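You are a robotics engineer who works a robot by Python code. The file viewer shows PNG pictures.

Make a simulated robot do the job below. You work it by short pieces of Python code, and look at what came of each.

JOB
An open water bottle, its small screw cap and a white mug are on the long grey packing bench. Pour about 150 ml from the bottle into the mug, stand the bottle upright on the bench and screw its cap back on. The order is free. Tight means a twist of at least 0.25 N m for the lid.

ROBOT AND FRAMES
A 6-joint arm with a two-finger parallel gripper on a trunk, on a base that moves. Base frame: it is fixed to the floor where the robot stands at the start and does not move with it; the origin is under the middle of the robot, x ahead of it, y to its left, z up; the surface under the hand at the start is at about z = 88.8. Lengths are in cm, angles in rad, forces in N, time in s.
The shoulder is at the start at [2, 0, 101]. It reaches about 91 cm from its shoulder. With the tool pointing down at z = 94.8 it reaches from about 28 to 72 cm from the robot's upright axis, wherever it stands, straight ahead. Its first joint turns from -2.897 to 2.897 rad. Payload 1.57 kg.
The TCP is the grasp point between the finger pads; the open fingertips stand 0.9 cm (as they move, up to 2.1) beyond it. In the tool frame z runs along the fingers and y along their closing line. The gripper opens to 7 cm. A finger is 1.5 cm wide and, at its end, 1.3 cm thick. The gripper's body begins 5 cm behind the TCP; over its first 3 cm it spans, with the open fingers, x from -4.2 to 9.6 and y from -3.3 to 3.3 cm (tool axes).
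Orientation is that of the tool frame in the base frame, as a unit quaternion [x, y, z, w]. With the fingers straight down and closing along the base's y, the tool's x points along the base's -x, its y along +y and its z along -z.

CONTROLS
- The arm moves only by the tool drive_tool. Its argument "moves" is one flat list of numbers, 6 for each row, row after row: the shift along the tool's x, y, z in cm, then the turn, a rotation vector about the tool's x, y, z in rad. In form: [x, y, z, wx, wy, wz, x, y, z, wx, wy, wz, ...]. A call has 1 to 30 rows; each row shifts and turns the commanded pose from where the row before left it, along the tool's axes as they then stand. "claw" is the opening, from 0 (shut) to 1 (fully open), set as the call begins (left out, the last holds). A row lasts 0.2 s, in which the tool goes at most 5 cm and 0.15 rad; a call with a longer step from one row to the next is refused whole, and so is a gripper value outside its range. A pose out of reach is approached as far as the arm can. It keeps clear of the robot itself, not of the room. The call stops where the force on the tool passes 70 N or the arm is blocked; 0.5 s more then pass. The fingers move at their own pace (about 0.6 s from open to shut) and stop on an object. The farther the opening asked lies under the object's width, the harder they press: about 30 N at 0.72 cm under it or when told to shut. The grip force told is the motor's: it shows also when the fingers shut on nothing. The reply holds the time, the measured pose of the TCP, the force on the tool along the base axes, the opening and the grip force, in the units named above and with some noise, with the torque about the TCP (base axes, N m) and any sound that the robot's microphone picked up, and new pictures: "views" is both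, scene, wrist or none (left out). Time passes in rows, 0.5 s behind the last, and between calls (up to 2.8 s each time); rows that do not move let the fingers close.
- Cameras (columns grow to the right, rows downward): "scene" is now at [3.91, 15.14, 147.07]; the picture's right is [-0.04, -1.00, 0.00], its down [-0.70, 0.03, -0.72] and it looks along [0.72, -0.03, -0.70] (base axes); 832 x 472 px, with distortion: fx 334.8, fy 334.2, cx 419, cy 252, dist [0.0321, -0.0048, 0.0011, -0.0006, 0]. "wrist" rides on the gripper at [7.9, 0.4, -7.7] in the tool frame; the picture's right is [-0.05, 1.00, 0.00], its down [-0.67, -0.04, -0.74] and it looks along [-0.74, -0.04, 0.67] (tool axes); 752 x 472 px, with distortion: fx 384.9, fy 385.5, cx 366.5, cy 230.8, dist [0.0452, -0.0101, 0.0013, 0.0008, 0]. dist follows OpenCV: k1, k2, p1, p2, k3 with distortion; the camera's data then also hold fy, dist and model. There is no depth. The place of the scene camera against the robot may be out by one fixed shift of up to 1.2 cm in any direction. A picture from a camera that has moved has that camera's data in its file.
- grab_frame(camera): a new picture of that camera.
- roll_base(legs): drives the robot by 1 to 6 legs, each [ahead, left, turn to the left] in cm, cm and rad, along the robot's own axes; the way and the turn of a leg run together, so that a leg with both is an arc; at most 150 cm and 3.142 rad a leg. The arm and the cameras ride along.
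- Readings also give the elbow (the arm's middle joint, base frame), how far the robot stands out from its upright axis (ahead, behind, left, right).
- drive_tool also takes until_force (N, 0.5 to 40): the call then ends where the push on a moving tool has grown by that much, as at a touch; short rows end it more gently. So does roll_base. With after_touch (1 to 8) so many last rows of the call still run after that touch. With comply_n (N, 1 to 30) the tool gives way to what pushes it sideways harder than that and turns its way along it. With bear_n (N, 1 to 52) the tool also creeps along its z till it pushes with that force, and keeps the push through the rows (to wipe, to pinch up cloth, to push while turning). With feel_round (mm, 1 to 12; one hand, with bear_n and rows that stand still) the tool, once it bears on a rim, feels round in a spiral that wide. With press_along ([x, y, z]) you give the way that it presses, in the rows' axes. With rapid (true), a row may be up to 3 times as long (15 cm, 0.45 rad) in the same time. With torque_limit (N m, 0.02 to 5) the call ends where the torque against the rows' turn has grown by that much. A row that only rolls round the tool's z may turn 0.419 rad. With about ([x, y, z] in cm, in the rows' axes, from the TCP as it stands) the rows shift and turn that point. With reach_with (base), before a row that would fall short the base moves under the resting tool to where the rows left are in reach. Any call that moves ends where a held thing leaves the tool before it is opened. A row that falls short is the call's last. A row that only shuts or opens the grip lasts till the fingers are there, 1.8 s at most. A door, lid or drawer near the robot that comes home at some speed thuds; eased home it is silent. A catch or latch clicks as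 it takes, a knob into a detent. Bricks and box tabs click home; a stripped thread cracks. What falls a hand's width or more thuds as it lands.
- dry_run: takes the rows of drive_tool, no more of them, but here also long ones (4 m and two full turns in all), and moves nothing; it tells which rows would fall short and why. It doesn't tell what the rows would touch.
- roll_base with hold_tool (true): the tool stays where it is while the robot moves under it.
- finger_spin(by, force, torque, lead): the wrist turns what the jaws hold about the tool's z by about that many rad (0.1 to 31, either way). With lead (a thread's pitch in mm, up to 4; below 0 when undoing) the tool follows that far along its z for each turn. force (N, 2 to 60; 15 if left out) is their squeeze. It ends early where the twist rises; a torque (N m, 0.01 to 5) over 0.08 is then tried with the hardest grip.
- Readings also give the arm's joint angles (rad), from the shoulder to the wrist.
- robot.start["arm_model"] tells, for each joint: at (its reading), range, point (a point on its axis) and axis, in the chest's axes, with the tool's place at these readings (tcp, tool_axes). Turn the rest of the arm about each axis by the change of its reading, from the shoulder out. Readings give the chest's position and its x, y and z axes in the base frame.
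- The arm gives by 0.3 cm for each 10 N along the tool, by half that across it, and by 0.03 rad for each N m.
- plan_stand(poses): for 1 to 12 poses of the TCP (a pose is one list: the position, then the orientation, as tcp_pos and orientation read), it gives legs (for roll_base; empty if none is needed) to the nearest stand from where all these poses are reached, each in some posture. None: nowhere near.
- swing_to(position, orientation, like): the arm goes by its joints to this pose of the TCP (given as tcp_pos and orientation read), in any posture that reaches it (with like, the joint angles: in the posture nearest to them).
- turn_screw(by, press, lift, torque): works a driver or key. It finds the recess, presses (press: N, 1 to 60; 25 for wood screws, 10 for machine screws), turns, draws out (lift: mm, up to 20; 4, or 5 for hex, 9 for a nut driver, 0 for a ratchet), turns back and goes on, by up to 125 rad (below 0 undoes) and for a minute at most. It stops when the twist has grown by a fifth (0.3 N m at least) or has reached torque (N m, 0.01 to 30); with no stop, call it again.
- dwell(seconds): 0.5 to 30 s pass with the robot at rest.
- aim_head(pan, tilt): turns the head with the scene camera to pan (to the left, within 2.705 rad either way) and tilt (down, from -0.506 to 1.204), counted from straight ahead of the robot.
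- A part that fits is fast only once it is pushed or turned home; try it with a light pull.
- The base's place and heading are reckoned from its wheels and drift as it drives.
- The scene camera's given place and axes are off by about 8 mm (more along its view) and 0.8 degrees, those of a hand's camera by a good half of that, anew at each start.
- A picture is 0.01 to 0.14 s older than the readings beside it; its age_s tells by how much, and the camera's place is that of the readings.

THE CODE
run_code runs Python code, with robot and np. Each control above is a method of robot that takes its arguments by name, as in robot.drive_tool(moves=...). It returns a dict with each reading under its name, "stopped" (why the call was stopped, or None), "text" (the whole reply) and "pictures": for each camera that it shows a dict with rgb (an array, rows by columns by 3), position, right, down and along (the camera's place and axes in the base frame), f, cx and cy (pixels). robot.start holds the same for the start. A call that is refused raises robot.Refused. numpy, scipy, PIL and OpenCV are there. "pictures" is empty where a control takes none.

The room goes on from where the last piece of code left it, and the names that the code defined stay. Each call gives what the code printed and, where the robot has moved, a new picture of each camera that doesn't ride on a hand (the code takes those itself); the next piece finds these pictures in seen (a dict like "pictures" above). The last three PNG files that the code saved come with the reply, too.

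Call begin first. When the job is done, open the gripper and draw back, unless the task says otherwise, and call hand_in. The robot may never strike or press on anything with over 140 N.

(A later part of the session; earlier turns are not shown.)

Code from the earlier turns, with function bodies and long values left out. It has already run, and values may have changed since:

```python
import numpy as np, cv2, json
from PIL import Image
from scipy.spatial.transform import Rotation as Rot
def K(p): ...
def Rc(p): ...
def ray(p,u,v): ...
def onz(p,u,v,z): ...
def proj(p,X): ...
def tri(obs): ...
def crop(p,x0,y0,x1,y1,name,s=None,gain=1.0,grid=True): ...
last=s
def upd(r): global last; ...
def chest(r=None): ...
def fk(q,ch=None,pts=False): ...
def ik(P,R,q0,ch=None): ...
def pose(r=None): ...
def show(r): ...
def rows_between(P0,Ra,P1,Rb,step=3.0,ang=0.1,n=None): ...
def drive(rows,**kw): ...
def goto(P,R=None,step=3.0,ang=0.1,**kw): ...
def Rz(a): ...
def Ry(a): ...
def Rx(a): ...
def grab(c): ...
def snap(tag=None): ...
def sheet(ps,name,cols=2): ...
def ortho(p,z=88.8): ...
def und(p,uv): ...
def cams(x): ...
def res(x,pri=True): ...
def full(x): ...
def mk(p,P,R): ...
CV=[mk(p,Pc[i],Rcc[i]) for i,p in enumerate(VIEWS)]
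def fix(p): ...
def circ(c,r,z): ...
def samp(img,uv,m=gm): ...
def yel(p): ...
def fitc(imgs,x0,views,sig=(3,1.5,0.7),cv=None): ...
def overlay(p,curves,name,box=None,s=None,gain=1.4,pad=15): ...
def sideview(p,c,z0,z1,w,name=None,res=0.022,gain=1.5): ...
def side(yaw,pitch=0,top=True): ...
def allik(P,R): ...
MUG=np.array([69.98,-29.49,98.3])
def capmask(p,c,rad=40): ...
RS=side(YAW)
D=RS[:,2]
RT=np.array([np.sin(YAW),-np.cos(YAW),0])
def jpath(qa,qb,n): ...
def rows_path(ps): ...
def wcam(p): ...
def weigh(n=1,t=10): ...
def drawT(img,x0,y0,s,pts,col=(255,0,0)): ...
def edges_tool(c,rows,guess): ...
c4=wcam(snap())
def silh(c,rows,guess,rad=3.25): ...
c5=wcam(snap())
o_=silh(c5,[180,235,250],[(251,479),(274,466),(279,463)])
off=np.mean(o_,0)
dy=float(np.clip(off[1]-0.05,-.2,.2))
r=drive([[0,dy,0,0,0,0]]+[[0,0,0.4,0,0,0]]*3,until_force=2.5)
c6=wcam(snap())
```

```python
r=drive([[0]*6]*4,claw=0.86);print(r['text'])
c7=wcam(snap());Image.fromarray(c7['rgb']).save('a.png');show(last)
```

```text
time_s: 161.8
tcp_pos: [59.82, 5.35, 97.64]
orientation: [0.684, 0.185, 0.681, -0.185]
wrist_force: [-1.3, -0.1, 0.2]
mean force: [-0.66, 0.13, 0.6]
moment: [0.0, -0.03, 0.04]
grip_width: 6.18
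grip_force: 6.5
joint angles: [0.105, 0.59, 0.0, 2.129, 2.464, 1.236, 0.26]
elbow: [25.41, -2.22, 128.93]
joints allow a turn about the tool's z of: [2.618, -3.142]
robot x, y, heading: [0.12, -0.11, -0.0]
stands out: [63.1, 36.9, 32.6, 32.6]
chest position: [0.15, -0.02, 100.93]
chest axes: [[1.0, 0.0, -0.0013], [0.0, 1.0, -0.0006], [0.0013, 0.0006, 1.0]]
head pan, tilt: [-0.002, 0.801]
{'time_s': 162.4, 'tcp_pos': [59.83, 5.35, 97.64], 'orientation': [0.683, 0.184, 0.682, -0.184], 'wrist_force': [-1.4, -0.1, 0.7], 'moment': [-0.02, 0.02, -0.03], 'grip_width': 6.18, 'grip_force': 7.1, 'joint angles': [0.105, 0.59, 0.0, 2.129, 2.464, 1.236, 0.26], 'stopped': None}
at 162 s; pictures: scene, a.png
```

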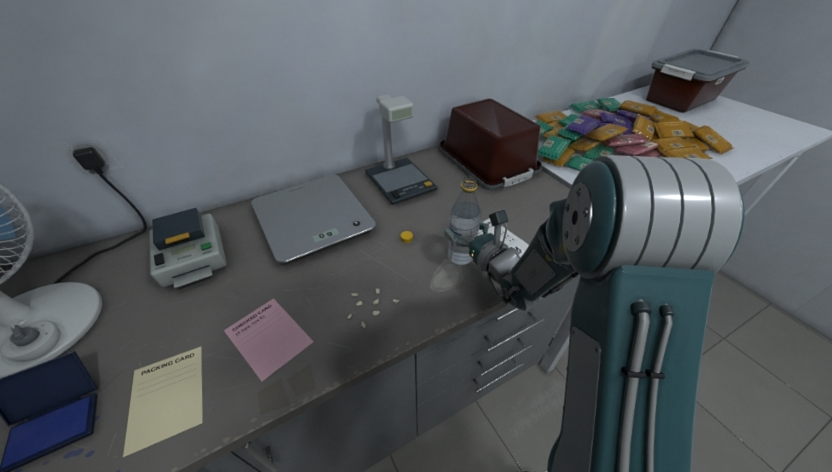

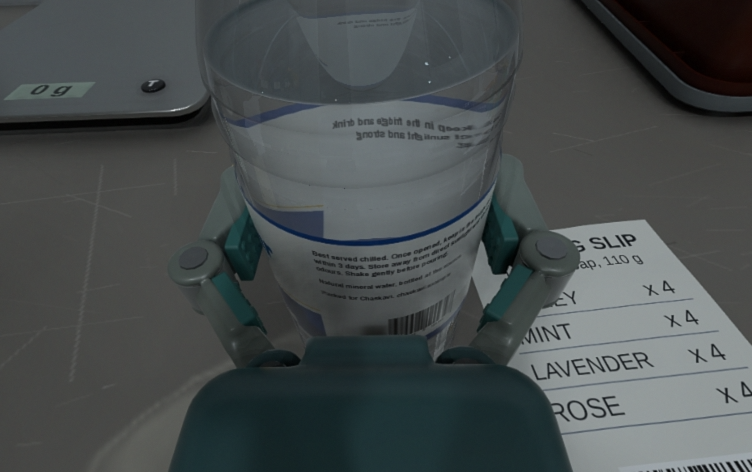

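```python
r=drive([[0]*6]*4,claw=0.80);show(r)
c8=wcam(snap());PG,RG=pose()
r=goto(PG+[0,0,3],RG,step=0.6);show(r)
F1=weigh(3,20);show(last)
c9=wcam(snap());sheet([c8,c9],'a.png')
```

```text
{'time_s': 163.7, 'tcp_pos': [59.81, 5.36, 97.64], 'orientation': [0.682, 0.185, 0.683, -0.185], 'wrist_force': [-0.2, -0.9, 2.3], 'moment': [0.01, -0.06, 0.01], 'grip_width': 6.04, 'grip_force': 20.1, 'joint angles': [0.105, 0.592, 0.0, 2.131, 2.466, 1.237, 0.258], 'stopped': None}
{'time_s': 165.8, 'tcp_pos': [59.81, 5.39, 100.5], 'orientation': [0.684, 0.183, 0.682, -0.183], 'wrist_force': [0.7, 1.0, -3.6], 'moment': [0.01, -0.02, -0.01], 'grip_width': 6.04, 'grip_force': 19.7, 'joint angles': [0.105, 0.517, 0.0, 2.136, 2.447, 1.182, 0.307], 'stopped': None}
mean forces [[-0.05, -0.01, -4.11], [0.0, -0.09, -4.09], [-0.01, -0.03, -4.15]]
{'time_s': 225.8, 'tcp_pos': [59.81, 5.38, 100.49], 'orientation': [0.684, 0.185, 0.681, -0.186], 'wrist_force': [-0.7, 0.0, -4.8], 'moment': [0.03, -0.01, 0.03], 'grip_width': 6.04, 'grip_force': 19.1, 'joint angles': [0.105, 0.517, 0.0, 2.136, 2.447, 1.182, 0.307], 'stopped': None}
at 226 s; pictures: scene, a.png
```

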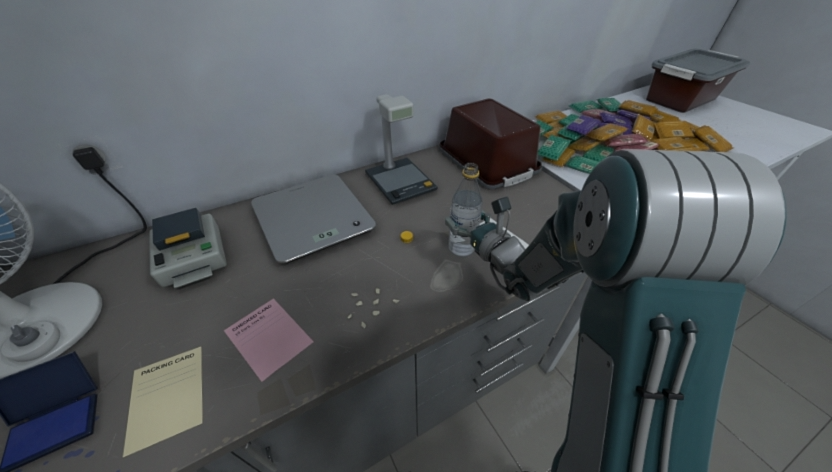

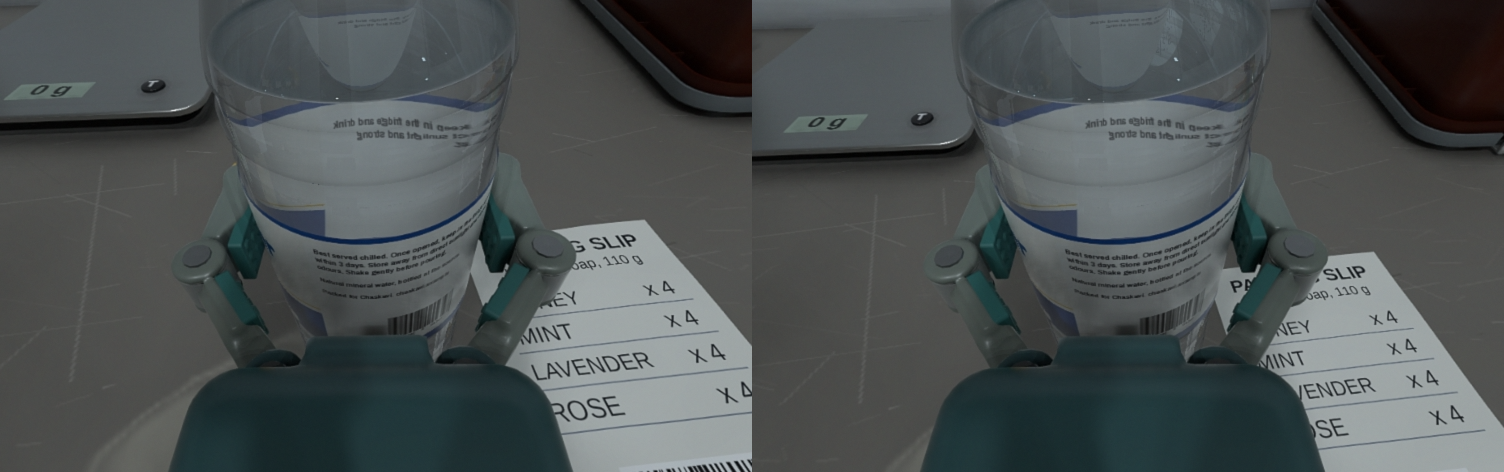

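```python
PZ=np.array([0.1,0.6,1.2,13.2,13.8,15.2,17.2,18.9,21.25]);PR=np.array([2.6,3.0,3.08,3.08,2.95,2.55,1.83,1.2,1.08])
zz=np.arange(0.1,21.25,.02);rr=np.interp(zz,PZ,PR)
def vol_up(h): return (np.pi*rr[zz<h]**2).sum()*.02
def vol_tilt(th,head=0):
    lim=(21.25*np.cos(th)-1.08*np.sin(th)+head-zz*np.cos(th))/np.sin(th)
    u=np.clip(lim/rr,-1,1);return ((rr**2)*(np.pi/2+np.arcsin(u)+u*np.sqrt(1-u*u))).sum()*.02
print('V0',vol_up(13.8),'cap',vol_up(22))
for d in range(56,92,2): print(d,round(vol_tilt(np.radians(d))),round(vol_tilt(np.radians(d),.2)))
H,e=tri([(CV[6],178,88),(CV[4],340,152),(CV[3],346,186)]);print('handle',H,e,np.degrees(np.arctan2(*(H-MUG)[[1,0]])),np.linalg.norm((H-MUG)[:2]))
def planeview(p,c,az,name):
    t=np.array([np.cos(az),np.sin(az)]);res=.02
    a=np.arange(-5,9,res);z=np.arange(101,87,-res);A,Z=np.meshgrid(a,z)
    uv=proj(p,np.stack([c[0]+A*t[0],c[1]+A*t[1],Z],-1).reshape(-1,3)).reshape(*A.shape,2).astype(np.float32)
    im=np.clip(cv2.remap(p['rgb'],uv[...,0],uv[...,1],cv2.INTER_CUBIC)*1.4,0,255).astype(np.uint8)
    for zz_ in range(88,101): y=int((101-zz_)/res);cv2.line(im,(0,y),(700,y),(255,255,0));cv2.putText(im,'%d'%zz_,(5,y),0,.4,(255,0,0))
    for aa in range(-4,9): x=int((aa+5)/res);cv2.line(im,(x,0),(x,700),(255,255,0));cv2.putText(im,'%d'%aa,(x,20),0,.4,(255,0,0))
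    return im
az=np.arctan2(*(H-MUG)[[1,0]])
Image.fromarray(np.hstack([planeview(CV[i],MUG,az,'') for i in(3,4)])).save('a.png')
```

```text
V0 404.46222746142587 cap 490.5004852804474
56 483 485
58 482 484
60 480 483
62 478 481
64 474 478
66 469 474
68 462 469
70 453 461
72 443 452
74 429 440
76 410 423
78 385 401
80 350 369
82 309 330
84 265 286
86 219 240
88 173 195
90 129 150
handle [ 66.639 -23.477  93.492] [np.float64(0.16147295273557316), np.float64(0.07210460602470488), np.float64(0.14667217585860912)] 119.06024304908259 6.878713449569803
at 226 s; pictures: a.png
```

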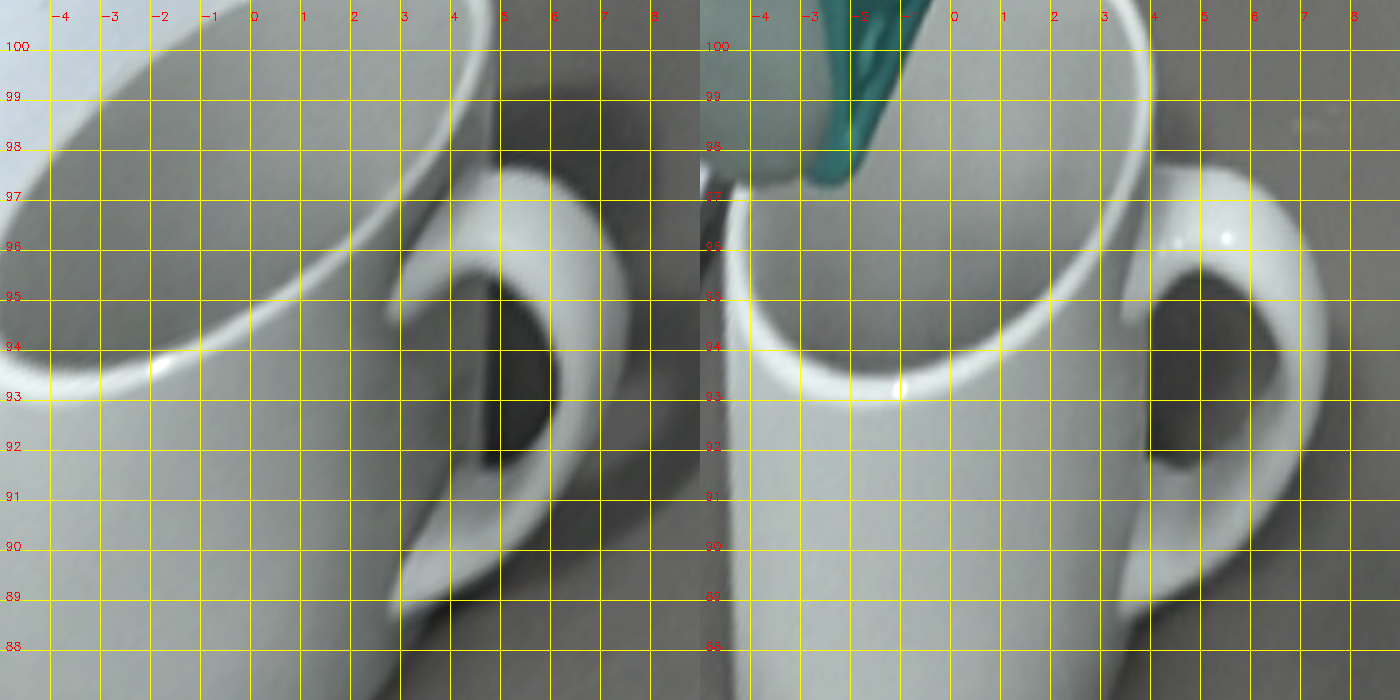

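```python
LIP=np.array([12.4,1.12,-0.4])
def pourpose(deg,lipz,back=1.2):
    R=RS@Rz(np.radians(deg));L=np.array([MUG[0],MUG[1],lipz])-back*RT
    return L-R@LIP,R
P70,R70=pourpose(70,105.5);print(P70)
q=last['joint angles']
for d,z in((70,105.5),(74,100.8),(88,100.6)):
    P,R=pourpose(d,z);q,e=ik(P,R,q);print(P,q,e)
r=goto([59.8,5.4,103],RS,step=1.0)
r=goto(P70,RS,step=1.2);show(r)
r=upd(robot.aim_head(pan=-0.5,tilt=0.65))
Sa=r['pictures']['scene']
Image.fromarray(grab('wrist')['rgb']).save('a.png')
```

```text
[ 63.709 -17.828 102.311]
[ 63.709 -17.828 102.311] [0.544 0.69  0.    1.723 1.961 1.244 1.884] 2.84625905034529e-14
[ 63.612 -17.661  98.459] [0.542 0.761 0.    1.727 1.985 1.272 1.88 ] 1.351486448850894e-13
[ 63.511 -17.485 101.287] [0.54  0.703 0.    1.737 1.972 1.252 2.171] 5.0079297426768486e-14
{'time_s': 232.5, 'tcp_pos': [63.66, -17.87, 102.25], 'orientation': [0.682, 0.182, 0.684, -0.182], 'wrist_force': [0.5, 0.0, -4.0], 'moment': [0.0, 0.02, 0.0], 'grip_width': 6.04, 'grip_force': 19.7, 'joint angles': [0.546, 0.689, 0.0, 1.728, 1.967, 1.25, 0.654], 'stopped': None}
at 234 s; pictures: scene, a.png
```

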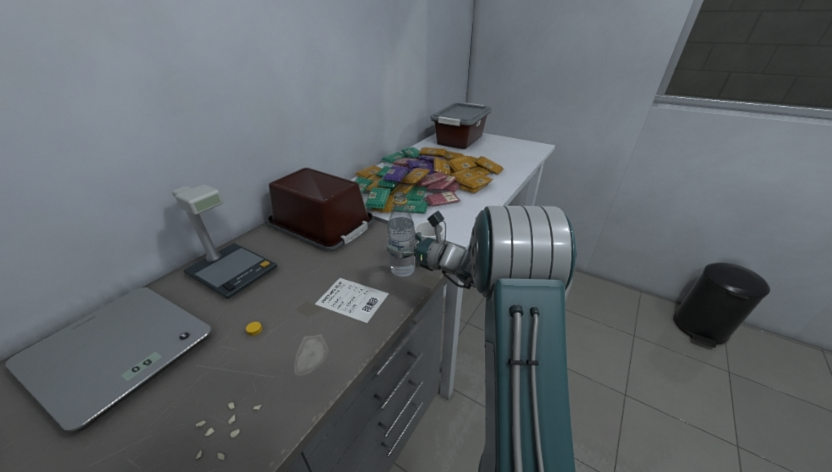

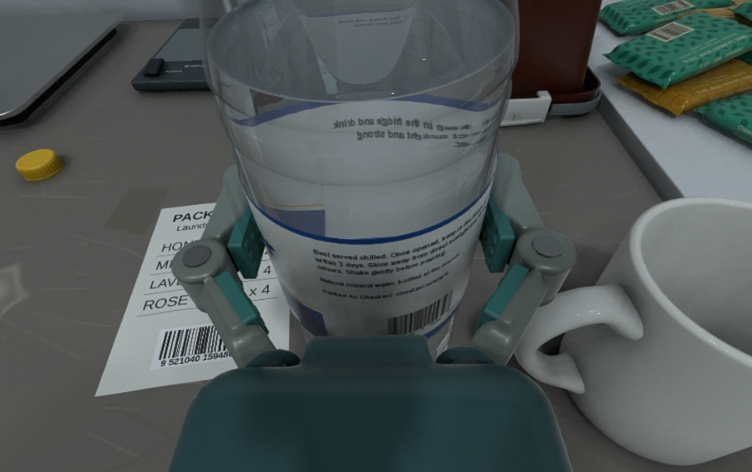

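```python
c=wcam(snap());overlay(c,[circ(MUG,3.8,98.3)],'a.png',box=(500,170,752,472),s=3)
r=goto(P70,RS@Rz(np.radians(62)),ang=0.04);show(r)
c=wcam(snap());Image.fromarray(c['rgb']).save('b.png')
print(weigh(1,10))
sc=grab('scene');P,R=pose()
overlay(sc,[circ(MUG,3.8,98.3)[::6],[P+R@LIP]],'c.png',box=(360,180,490,290),s=8)
```

```text
{'time_s': 240.2, 'tcp_pos': [63.66, -17.92, 102.27], 'orientation': [0.681, -0.195, 0.49, -0.509], 'wrist_force': [-0.4, 0.2, -3.7], 'moment': [-0.03, -0.03, 0.0], 'grip_width': 6.04, 'grip_force': 19.6, 'joint angles': [0.548, 0.689, 0.0, 1.723, 1.957, 1.246, 1.749], 'stopped': None}
mean forces [[-0.09, -0.1, -4.11]]
[-0.09 -0.1  -4.11]
at 251 s; pictures: scene, a.png, b.png, c.png
```

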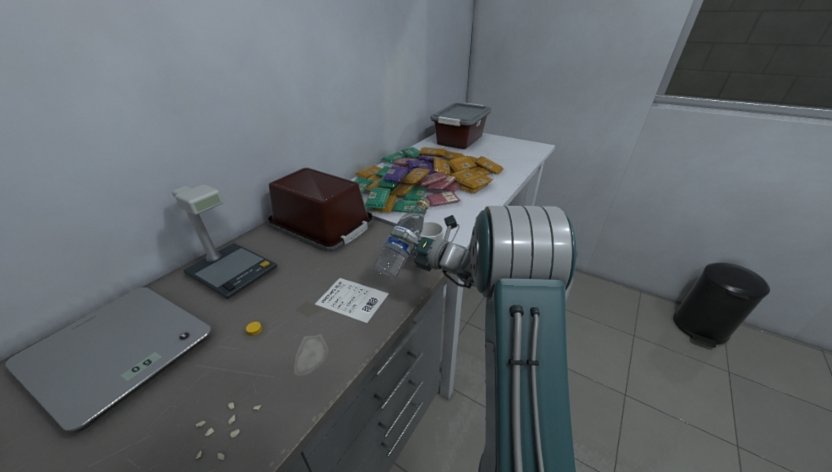

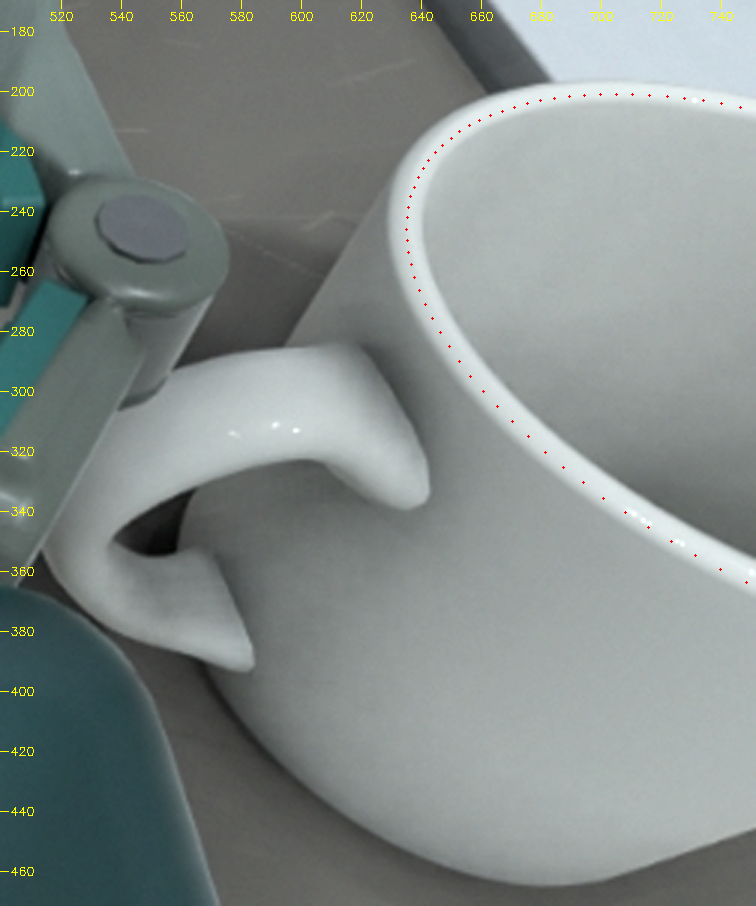

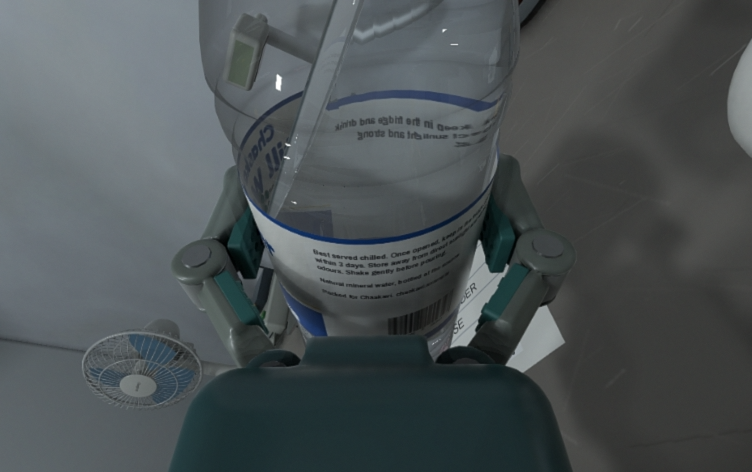

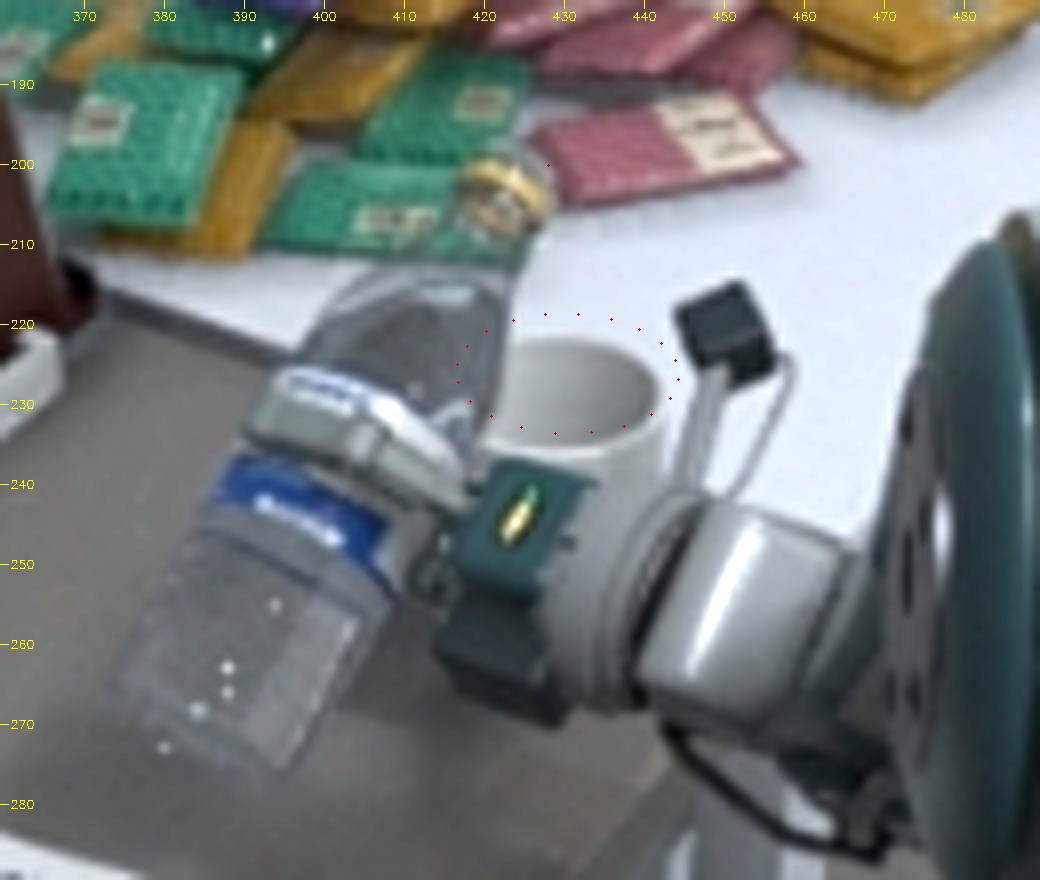

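```python
r=goto(*pourpose(68,104),step=.4,ang=.02)
r=goto(*pourpose(72,100.9),step=.4,ang=.02,until_force=3);show(r)
def tilt():
    P,R=pose();return np.degrees(np.arccos(R[2,0])),P+R@LIP
print(tilt());print(weigh(1,10))
sc=grab('scene');P,R=pose()
overlay(sc,[circ(MUG,3.8,98.3)[::6],[P+R@LIP]],'c.png',box=(360,190,490,300),s=8)
Image.fromarray(grab('wrist')['rgb']).save('b.png')
```

```text
{'time_s': 254.4, 'tcp_pos': [63.72, -17.69, 98.13], 'orientation': [0.662, -0.251, 0.446, -0.548], 'wrist_force': [-0.4, 0.2, -3.6], 'moment': [-0.07, -0.05, 0.04], 'grip_width': 6.04, 'grip_force': 20.0, 'joint angles': [0.543, 0.768, 0.0, 1.721, 1.981, 1.272, 1.843], 'stopped': None}
(np.float64(71.62340480207268), array([ 69.457, -28.375, 100.977]))
mean forces [[-0.1, 0.0, -4.04]]
[-0.1   0.   -4.04]
at 265 s; pictures: scene, c.png, b.png
```

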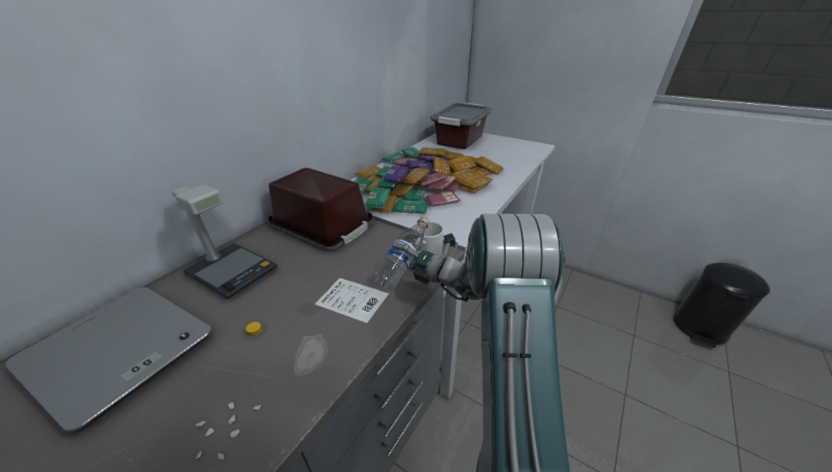

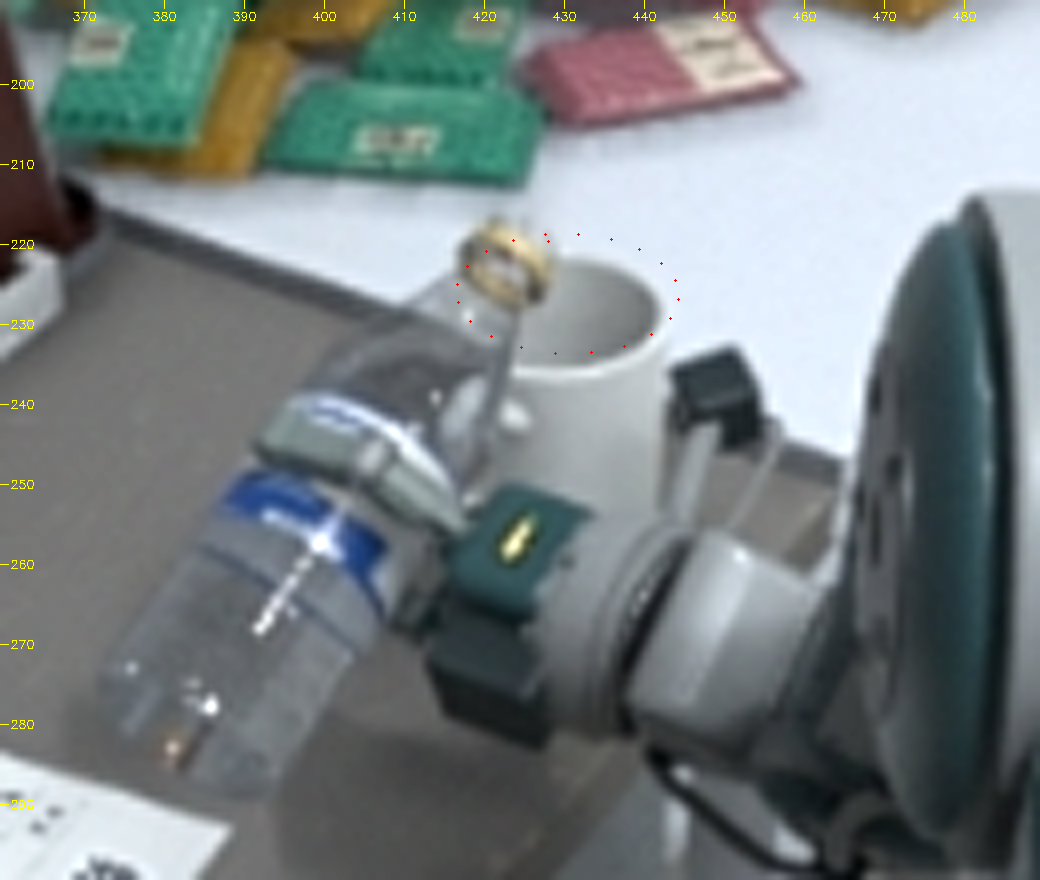

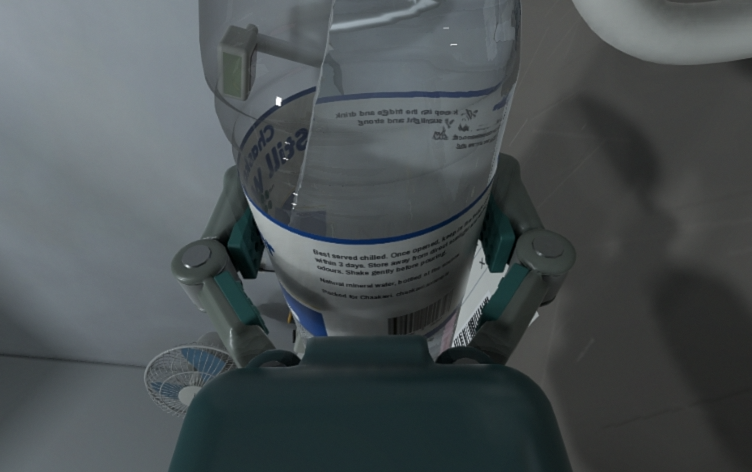

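```python
def pour_to(d1,z1,back=0.7,dstep=1.0,**kw):
    d0,L0=tilt();n=max(1,int(np.ceil(abs(d1-d0)/dstep)))
    L1=np.array([MUG[0],MUG[1],z1])-back*RT
    P0,Ra=pose();R1=RS@Rz(np.radians(d1));rv=Rot.from_matrix(Ra.T@R1).as_rotvec()
    ps=[]
    for k in range(n+1):
        R=Ra@Rot.from_rotvec(rv*k/n).as_matrix();ps.append((L0+(L1-L0)*k/n-R@LIP,R))
    return drive(rows_path(ps),**kw)
r=pour_to(73,100.8);print(tilt())
r=pour_to(81,100.4,views='both');print(tilt(),r['text'])
ims=[crop(r['pictures']['scene'],380,200,470,290,'c.png',s=6)]
for k in range(3):
    print(upd(robot.dwell(seconds=3))['mean force']);ims.append(crop(grab('scene'),380,200,470,290,'c.png',s=6))
sheet(ims,'c.png')
print(weigh(2,8))
Image.fromarray(grab('wrist')['rgb']).save('b.png')
```

```text
(np.float64(73.1367984279087), array([ 69.608, -28.962, 100.684]))
(np.float64(81.01539533963191), array([ 69.554, -28.919, 100.571])) time_s: 267.8
tcp_pos: [63.69, -17.96, 99.74]
orientation: [0.639, -0.305, 0.4, -0.582]
wrist_force: [-0.5, -0.8, -3.9]
moment: [-0.01, -0.06, 0.01]
grip_width: 6.04
grip_force: 20.0
joint angles: [0.546, 0.738, 0.0, 1.719, 1.969, 1.262, 2.035]
elbow: [25.22, -14.09, 125.22]
joints allow a turn about the tool's z of: [0.873, -4.887]
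robot x, y, heading: [0.12, -0.11, -0.0]
stands out: [65.6, 36.9, 32.6, 34.1]
chest position: [0.16, -0.06, 100.95]
chest axes: [[1.0, 0.0, -0.0017], [0.0, 1.0, 0.0005], [0.0017, -0.0005, 1.0]]
head pan, tilt: [-0.497, 0.649]
[0.13, -0.04, -3.97]
[0.06, -0.21, -3.51]
[-0.03, 0.04, -3.52]
mean forces [[0.02, 0.0, -3.45], [-0.02, -0.02, -3.43]]
[ 0.   -0.01 -3.44]
at 299 s; pictures: scene, c.png, b.png
```

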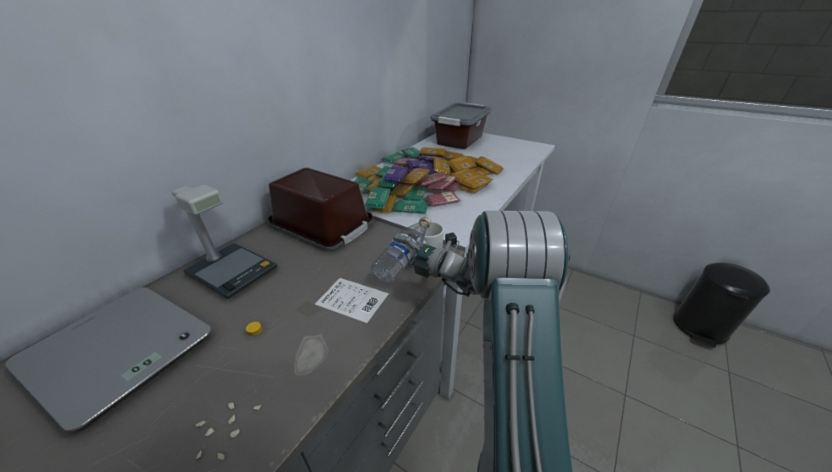

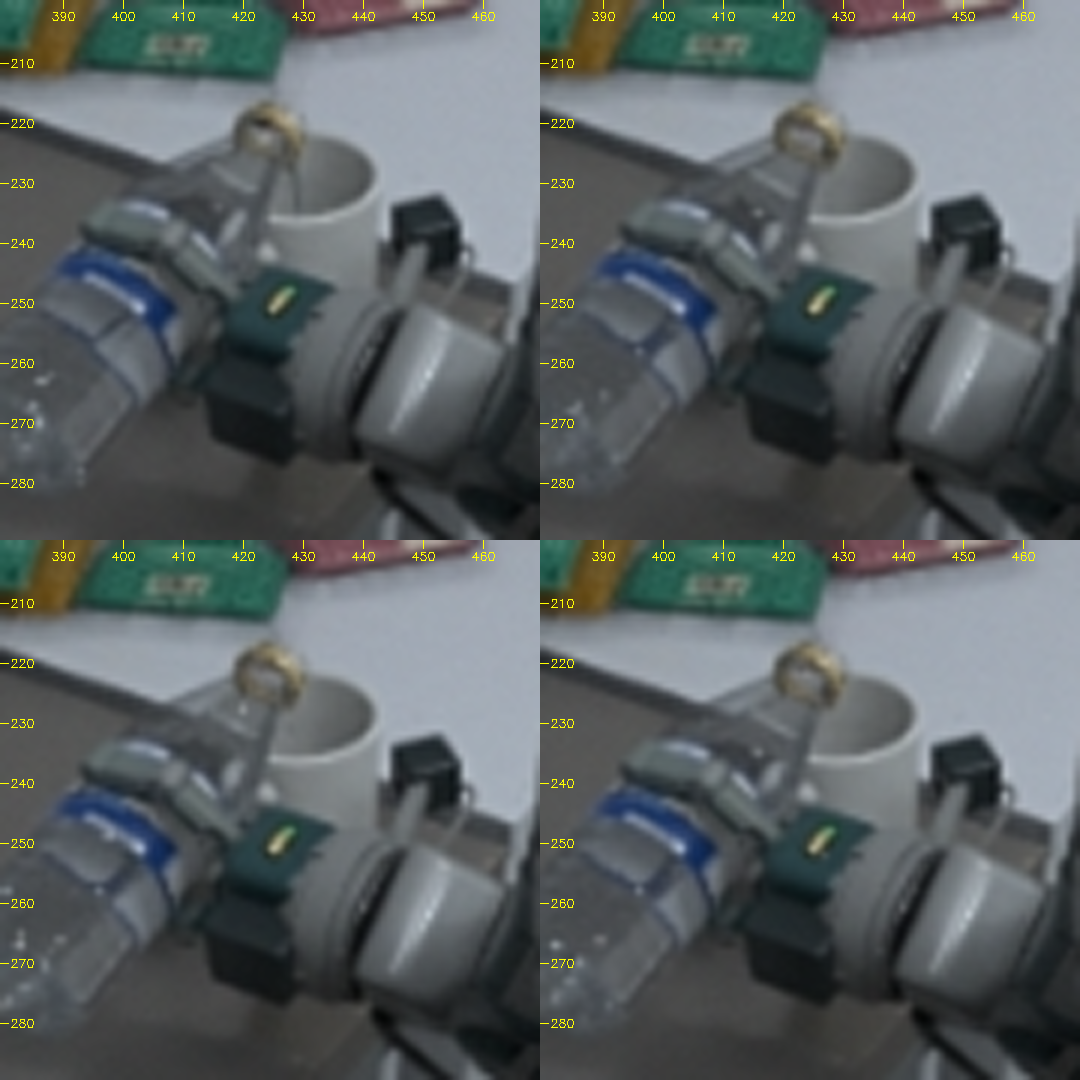

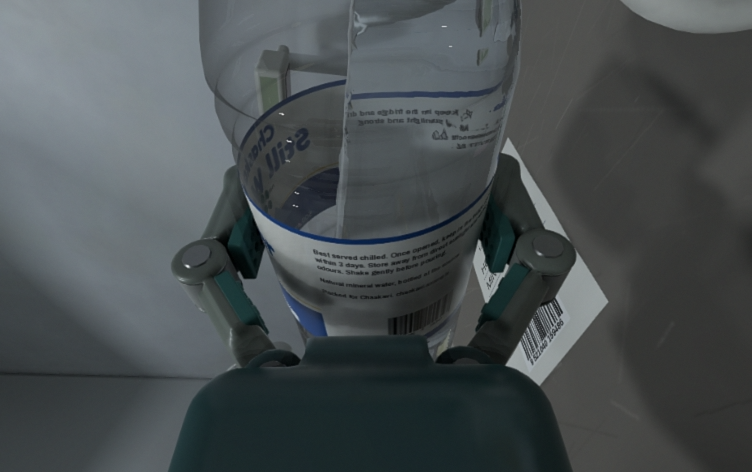

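```python
def tip(deg,n=2):
    return drive([[0,0,0,0,0,np.radians(deg)/n]]*n,about=[float(v) for v in LIP])
r=tip(2.8,3);print(tilt())
upd(robot.dwell(seconds=10))
f=weigh(2,12);print('poured',(4.12+f[2])/9.81*1000,tilt())
crop(grab('scene'),360,190,490,300,'c.png',s=7)
```

```text
(np.float64(84.06591312550425), array([ 69.728, -28.892, 100.42 ]))
mean forces [[-0.01, -0.04, -2.92], [0.0, -0.02, -2.88]]
poured 124.36289500509686 (np.float64(84.06591312550425), array([ 69.728, -28.892, 100.43 ]))
at 335 s; pictures: scene, c.png
```

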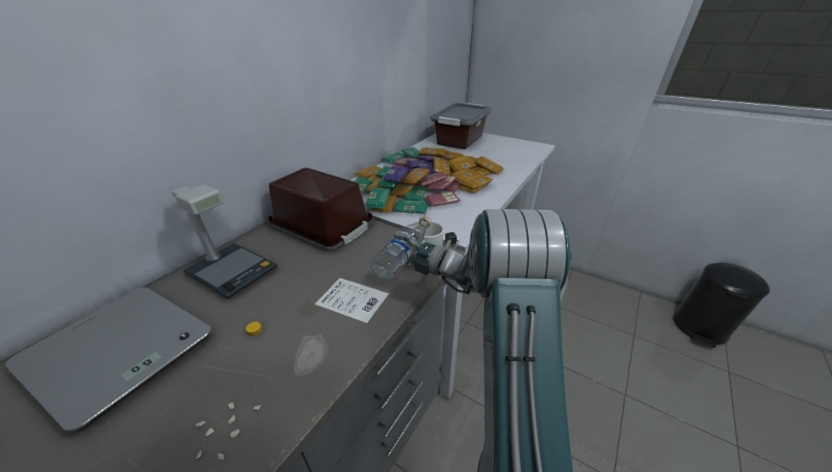

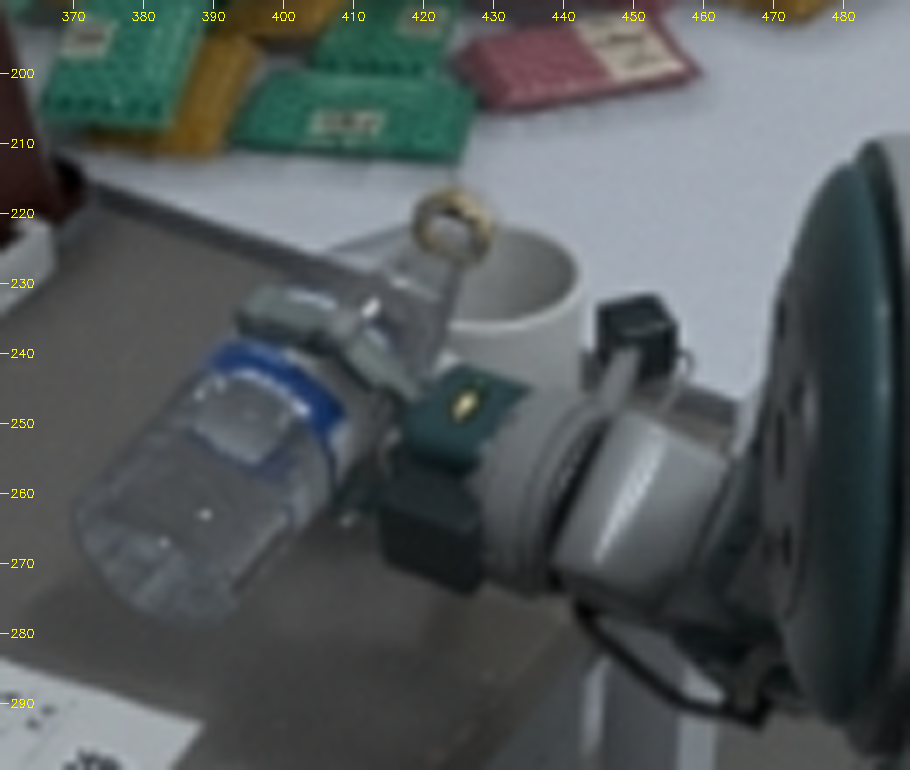

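```python
r=tip(1.15,2);print(tilt())
upd(robot.dwell(seconds=8))
f=weigh(2,14);print('poured',(4.12+f[2])/9.81*1000,tilt())
```

```text
(np.float64(84.72938245189634), array([ 69.63 , -28.932, 100.534]))
mean forces [[0.02, 0.0, -2.71], [0.02, -0.03, -2.8]]
poured 139.14373088685016 (np.float64(84.72938245189634), array([ 69.61 , -28.802, 100.444]))
at 372 s; pictures: scene
```

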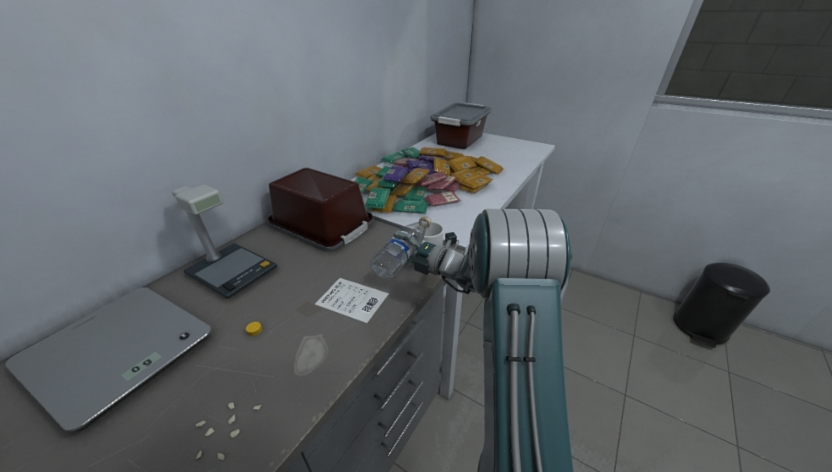

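```python
f=weigh(1,25);got=(4.12+(f[2]*25-2.755*28)/53)/9.81*1000;print(got)
if got<146:
    r=tip((150-got)/22,1);print(tilt())
    upd(robot.dwell(seconds=8))
    f=weigh(2,20);print('poured',(4.12+f[2])/9.81*1000,tilt())
```

```text
mean forces [[-0.03, -0.03, -2.76]]
138.90331390764143
(np.float64(85.53356301166099), array([ 69.63 , -28.941, 100.519]))
mean forces [[-0.05, -0.02, -2.57], [0.01, 0.0, -2.57]]
poured 158.0020387359837 (np.float64(85.53356301166099), array([ 69.65 , -28.941, 100.489]))
at 446 s; pictures: scene
```

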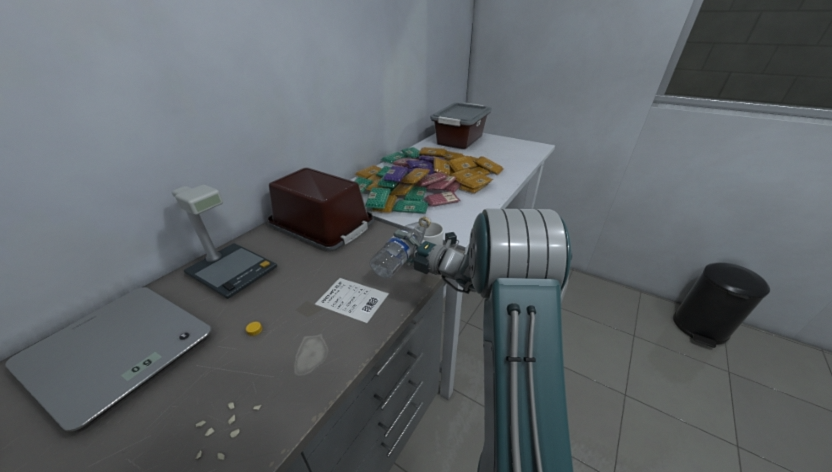

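```python
r=pour_to(74,101.2,dstep=1.2)
upd(robot.dwell(seconds=2))
r=goto(*pourpose(66,105,0.7),step=.5,ang=.03)
r=goto(P70+[0,0,1],RS@Rz(np.radians(50)),step=.5,ang=.04)
r=goto(P70+[0,0,1],RS,ang=.05);show(r)
F2=weigh(3,20);print('poured',(F2[2]-F1[2])/9.81*1000)
c10=wcam(snap());Image.fromarray(c10['rgb']).save('b.png')
```

```text
{'time_s': 457.8, 'tcp_pos': [63.81, -17.88, 103.23], 'orientation': [0.683, 0.184, 0.683, -0.184], 'wrist_force': [-0.2, -0.6, -2.6], 'moment': [0.04, -0.04, 0.01], 'grip_width': 6.04, 'grip_force': 19.4, 'joint angles': [0.546, 0.675, 0.0, 1.712, 1.95, 1.239, 0.686], 'stopped': None}
mean forces [[-0.01, -0.03, -2.55], [0.05, 0.01, -2.64], [0.05, -0.03, -2.65]]
poured 153.2449881073734
at 518 s; pictures: scene, b.png
```

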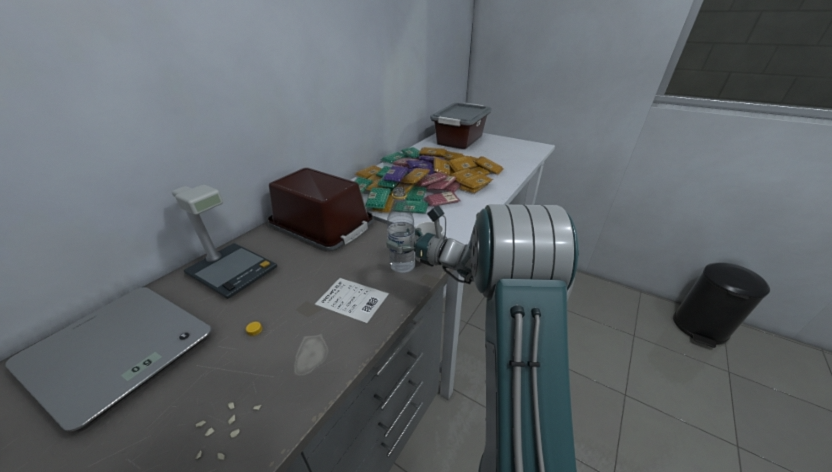

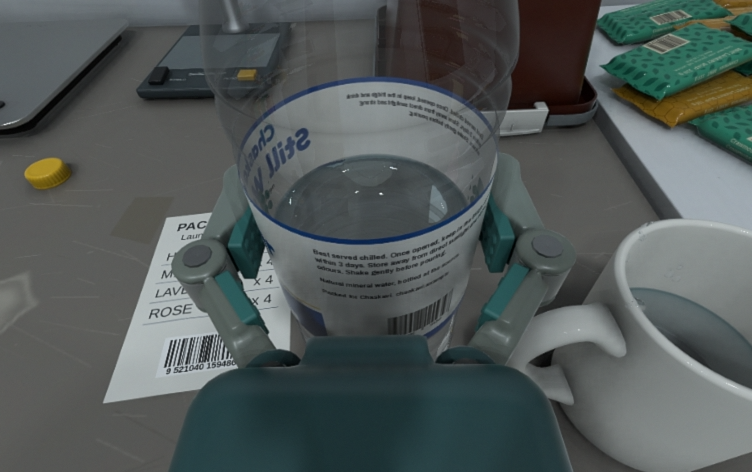

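```python
r=goto([PG[0],PG[1],102],RS,step=1.3)
r=upd(robot.aim_head(pan=0.0,tilt=0.8))
r=goto([PG[0],PG[1],98.4],RS,step=.8);show(r)
r=drive([[-0.1,0,0,0,0,0]]*11,until_force=3.0);print(r['text'])
print(weigh(1,3))
c=wcam(snap());Image.fromarray(c['rgb']).save('b.png')
```

```text
{'time_s': 526.0, 'tcp_pos': [59.76, 5.11, 98.53], 'orientation': [0.684, 0.181, 0.684, -0.18], 'wrist_force': [-0.2, -0.1, -2.3], 'moment': [0.01, -0.01, 0.01], 'grip_width': 6.04, 'grip_force': 19.8, 'joint angles': [0.105, 0.569, 0.0, 2.133, 2.473, 1.22, 0.264], 'stopped': None}
STOPPED stopped in row 11: the force on the tool changed by as much as was asked; the commanded pose now lies on the row's line, as far along as the tool got
time_s: 528.7
tcp_pos: [59.9, 5.04, 97.64]
orientation: [0.683, 0.181, 0.684, -0.181]
wrist_force: [-0.1, 0.4, -1.1]
moment: [0.03, 0.0, 0.01]
grip_width: 6.04
grip_force: 19.4
joint angles: [0.106, 0.592, 0.0, 2.131, 2.473, 1.237, 0.255]
elbow: [25.32, -2.31, 129.13]
joints allow a turn about the tool's z of: [2.618, -3.142]
robot x, y, heading: [0.12, -0.11, -0.0]
stands out: [63.1, 36.9, 32.6, 32.6]
chest position: [0.13, 0.14, 100.94]
chest axes: [[1.0, 0.0, -0.0014], [0.0, 1.0, -0.0006], [0.0014, 0.0006, 1.0]]
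head pan, tilt: [-0.002, 0.799]
stopped in row 11: the force on the tool changed by as much as was asked; the commanded pose now lies on the row's line, as far along as the tool got
mean forces [[-0.13, -0.11, -1.74]]
[-0.13 -0.11 -1.74]
at 532 s; pictures: scene, b.png
```

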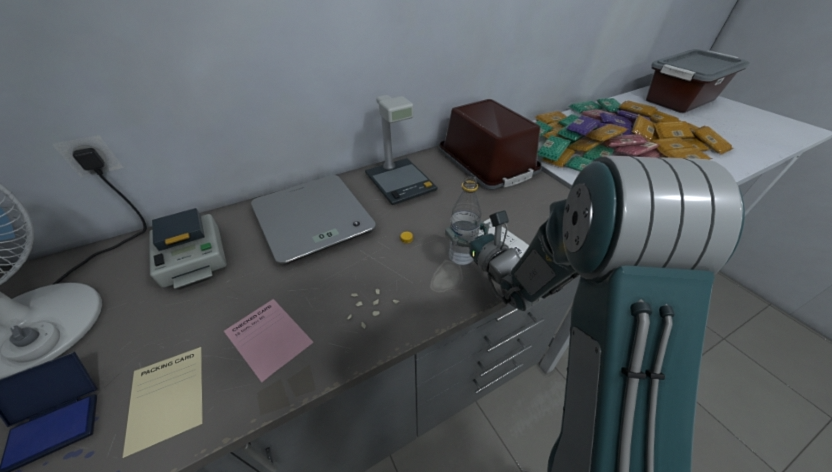

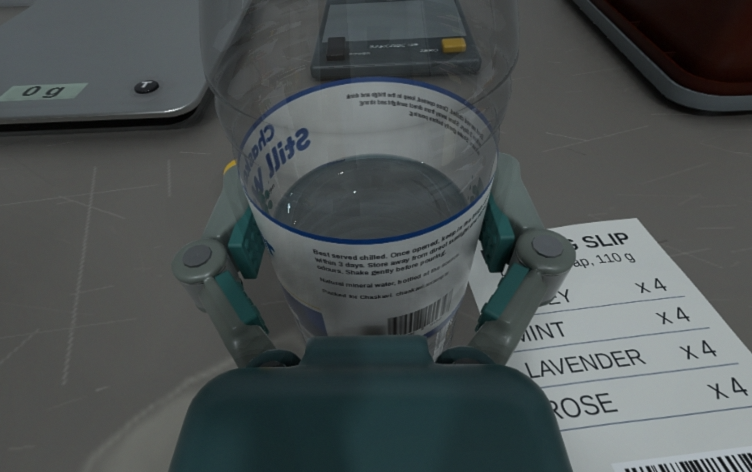

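```python
r=drive([[-0.08,0,0,0,0,0],[0]*6,[0]*6,[0]*6]);show(r);print(r.get('mean force'))
r=drive([[0]*6]*3,claw=0.87);show(r)
r=drive([[0]*6]*4,claw=1.0);show(r)
c=wcam(snap());Image.fromarray(c['rgb']).save('b.png')
```

```text
{'time_s': 533.2, 'tcp_pos': [59.9, 5.09, 97.64], 'orientation': [0.683, 0.182, 0.684, -0.182], 'wrist_force': [0.4, -0.5, 2.4], 'moment': [0.02, 0.01, 0.0], 'grip_width': 6.04, 'grip_force': 19.6, 'joint angles': [0.105, 0.592, 0.0, 2.131, 2.475, 1.236, 0.253], 'stopped': None}
[-0.31, -0.08, 1.53]
{'time_s': 534.9, 'tcp_pos': [59.89, 5.07, 97.66], 'orientation': [0.683, 0.181, 0.684, -0.182], 'wrist_force': [-0.3, -0.3, -0.1], 'moment': [0.05, 0.01, -0.01], 'grip_width': 6.22, 'grip_force': 3.4, 'joint angles': [0.106, 0.59, 0.0, 2.131, 2.475, 1.236, 0.255], 'stopped': None}
{'time_s': 536.0, 'tcp_pos': [59.87, 5.09, 97.62], 'orientation': [0.684, 0.181, 0.683, -0.181], 'wrist_force': [0.2, 0.2, 0.1], 'moment': [-0.04, -0.02, 0.01], 'grip_width': 7.0, 'grip_force': 0.0, 'joint angles': [0.106, 0.592, 0.0, 2.133, 2.475, 1.236, 0.255], 'stopped': None}
at 537 s; pictures: scene, b.png
```

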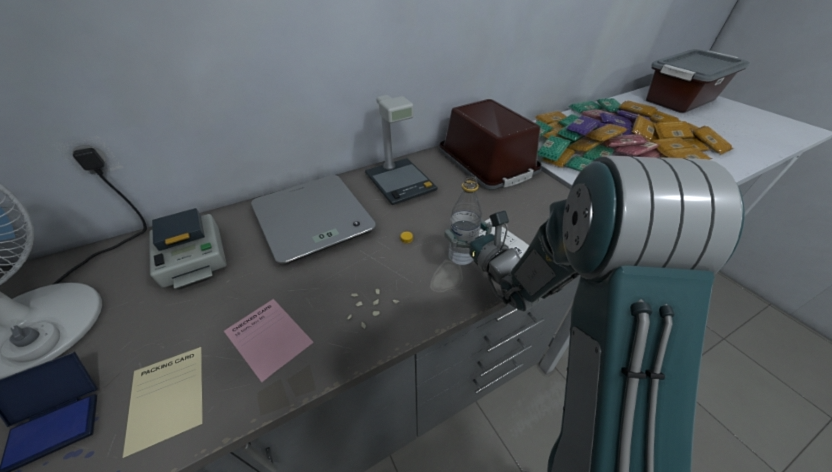

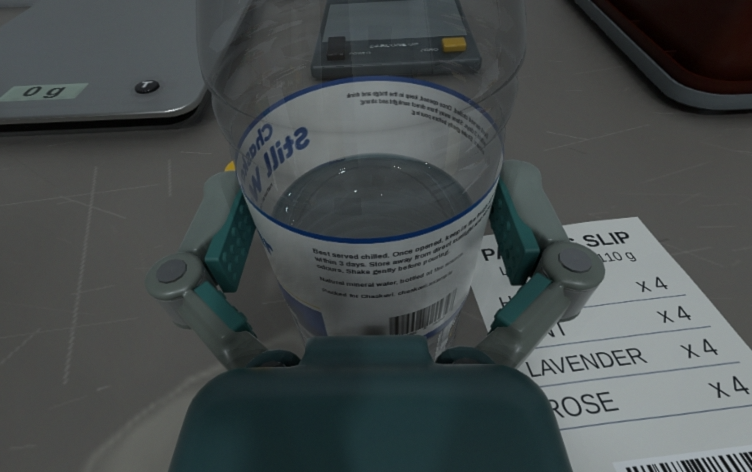

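```python
r=drive([[0,0,-0.5,0,0,0]]*6+[[0,0,-1.2,0,0,0]]*6);show(r)
B2=np.array([59.55,4.9])
NV=[]
r=goto(np.array([*B2,109.5])-10*D,RS,step=2);NV.append(wcam(snap()))
r=goto(np.array([*B2,114])-5*D,RS,step=1.5);NV.append(wcam(snap()))
sheet(NV,'a.png')
```

```text
{'time_s': 539.4, 'tcp_pos': [51.03, 0.13, 97.6], 'orientation': [0.684, 0.18, 0.684, -0.18], 'wrist_force': [0.4, -0.6, -0.1], 'moment': [0.01, 0.0, -0.05], 'grip_width': 7.0, 'grip_force': 0.1, 'joint angles': [0.283, 0.49, 0.0, 2.377, 2.323, 1.382, 0.199], 'stopped': None}
at 544 s; pictures: scene, a.png
```

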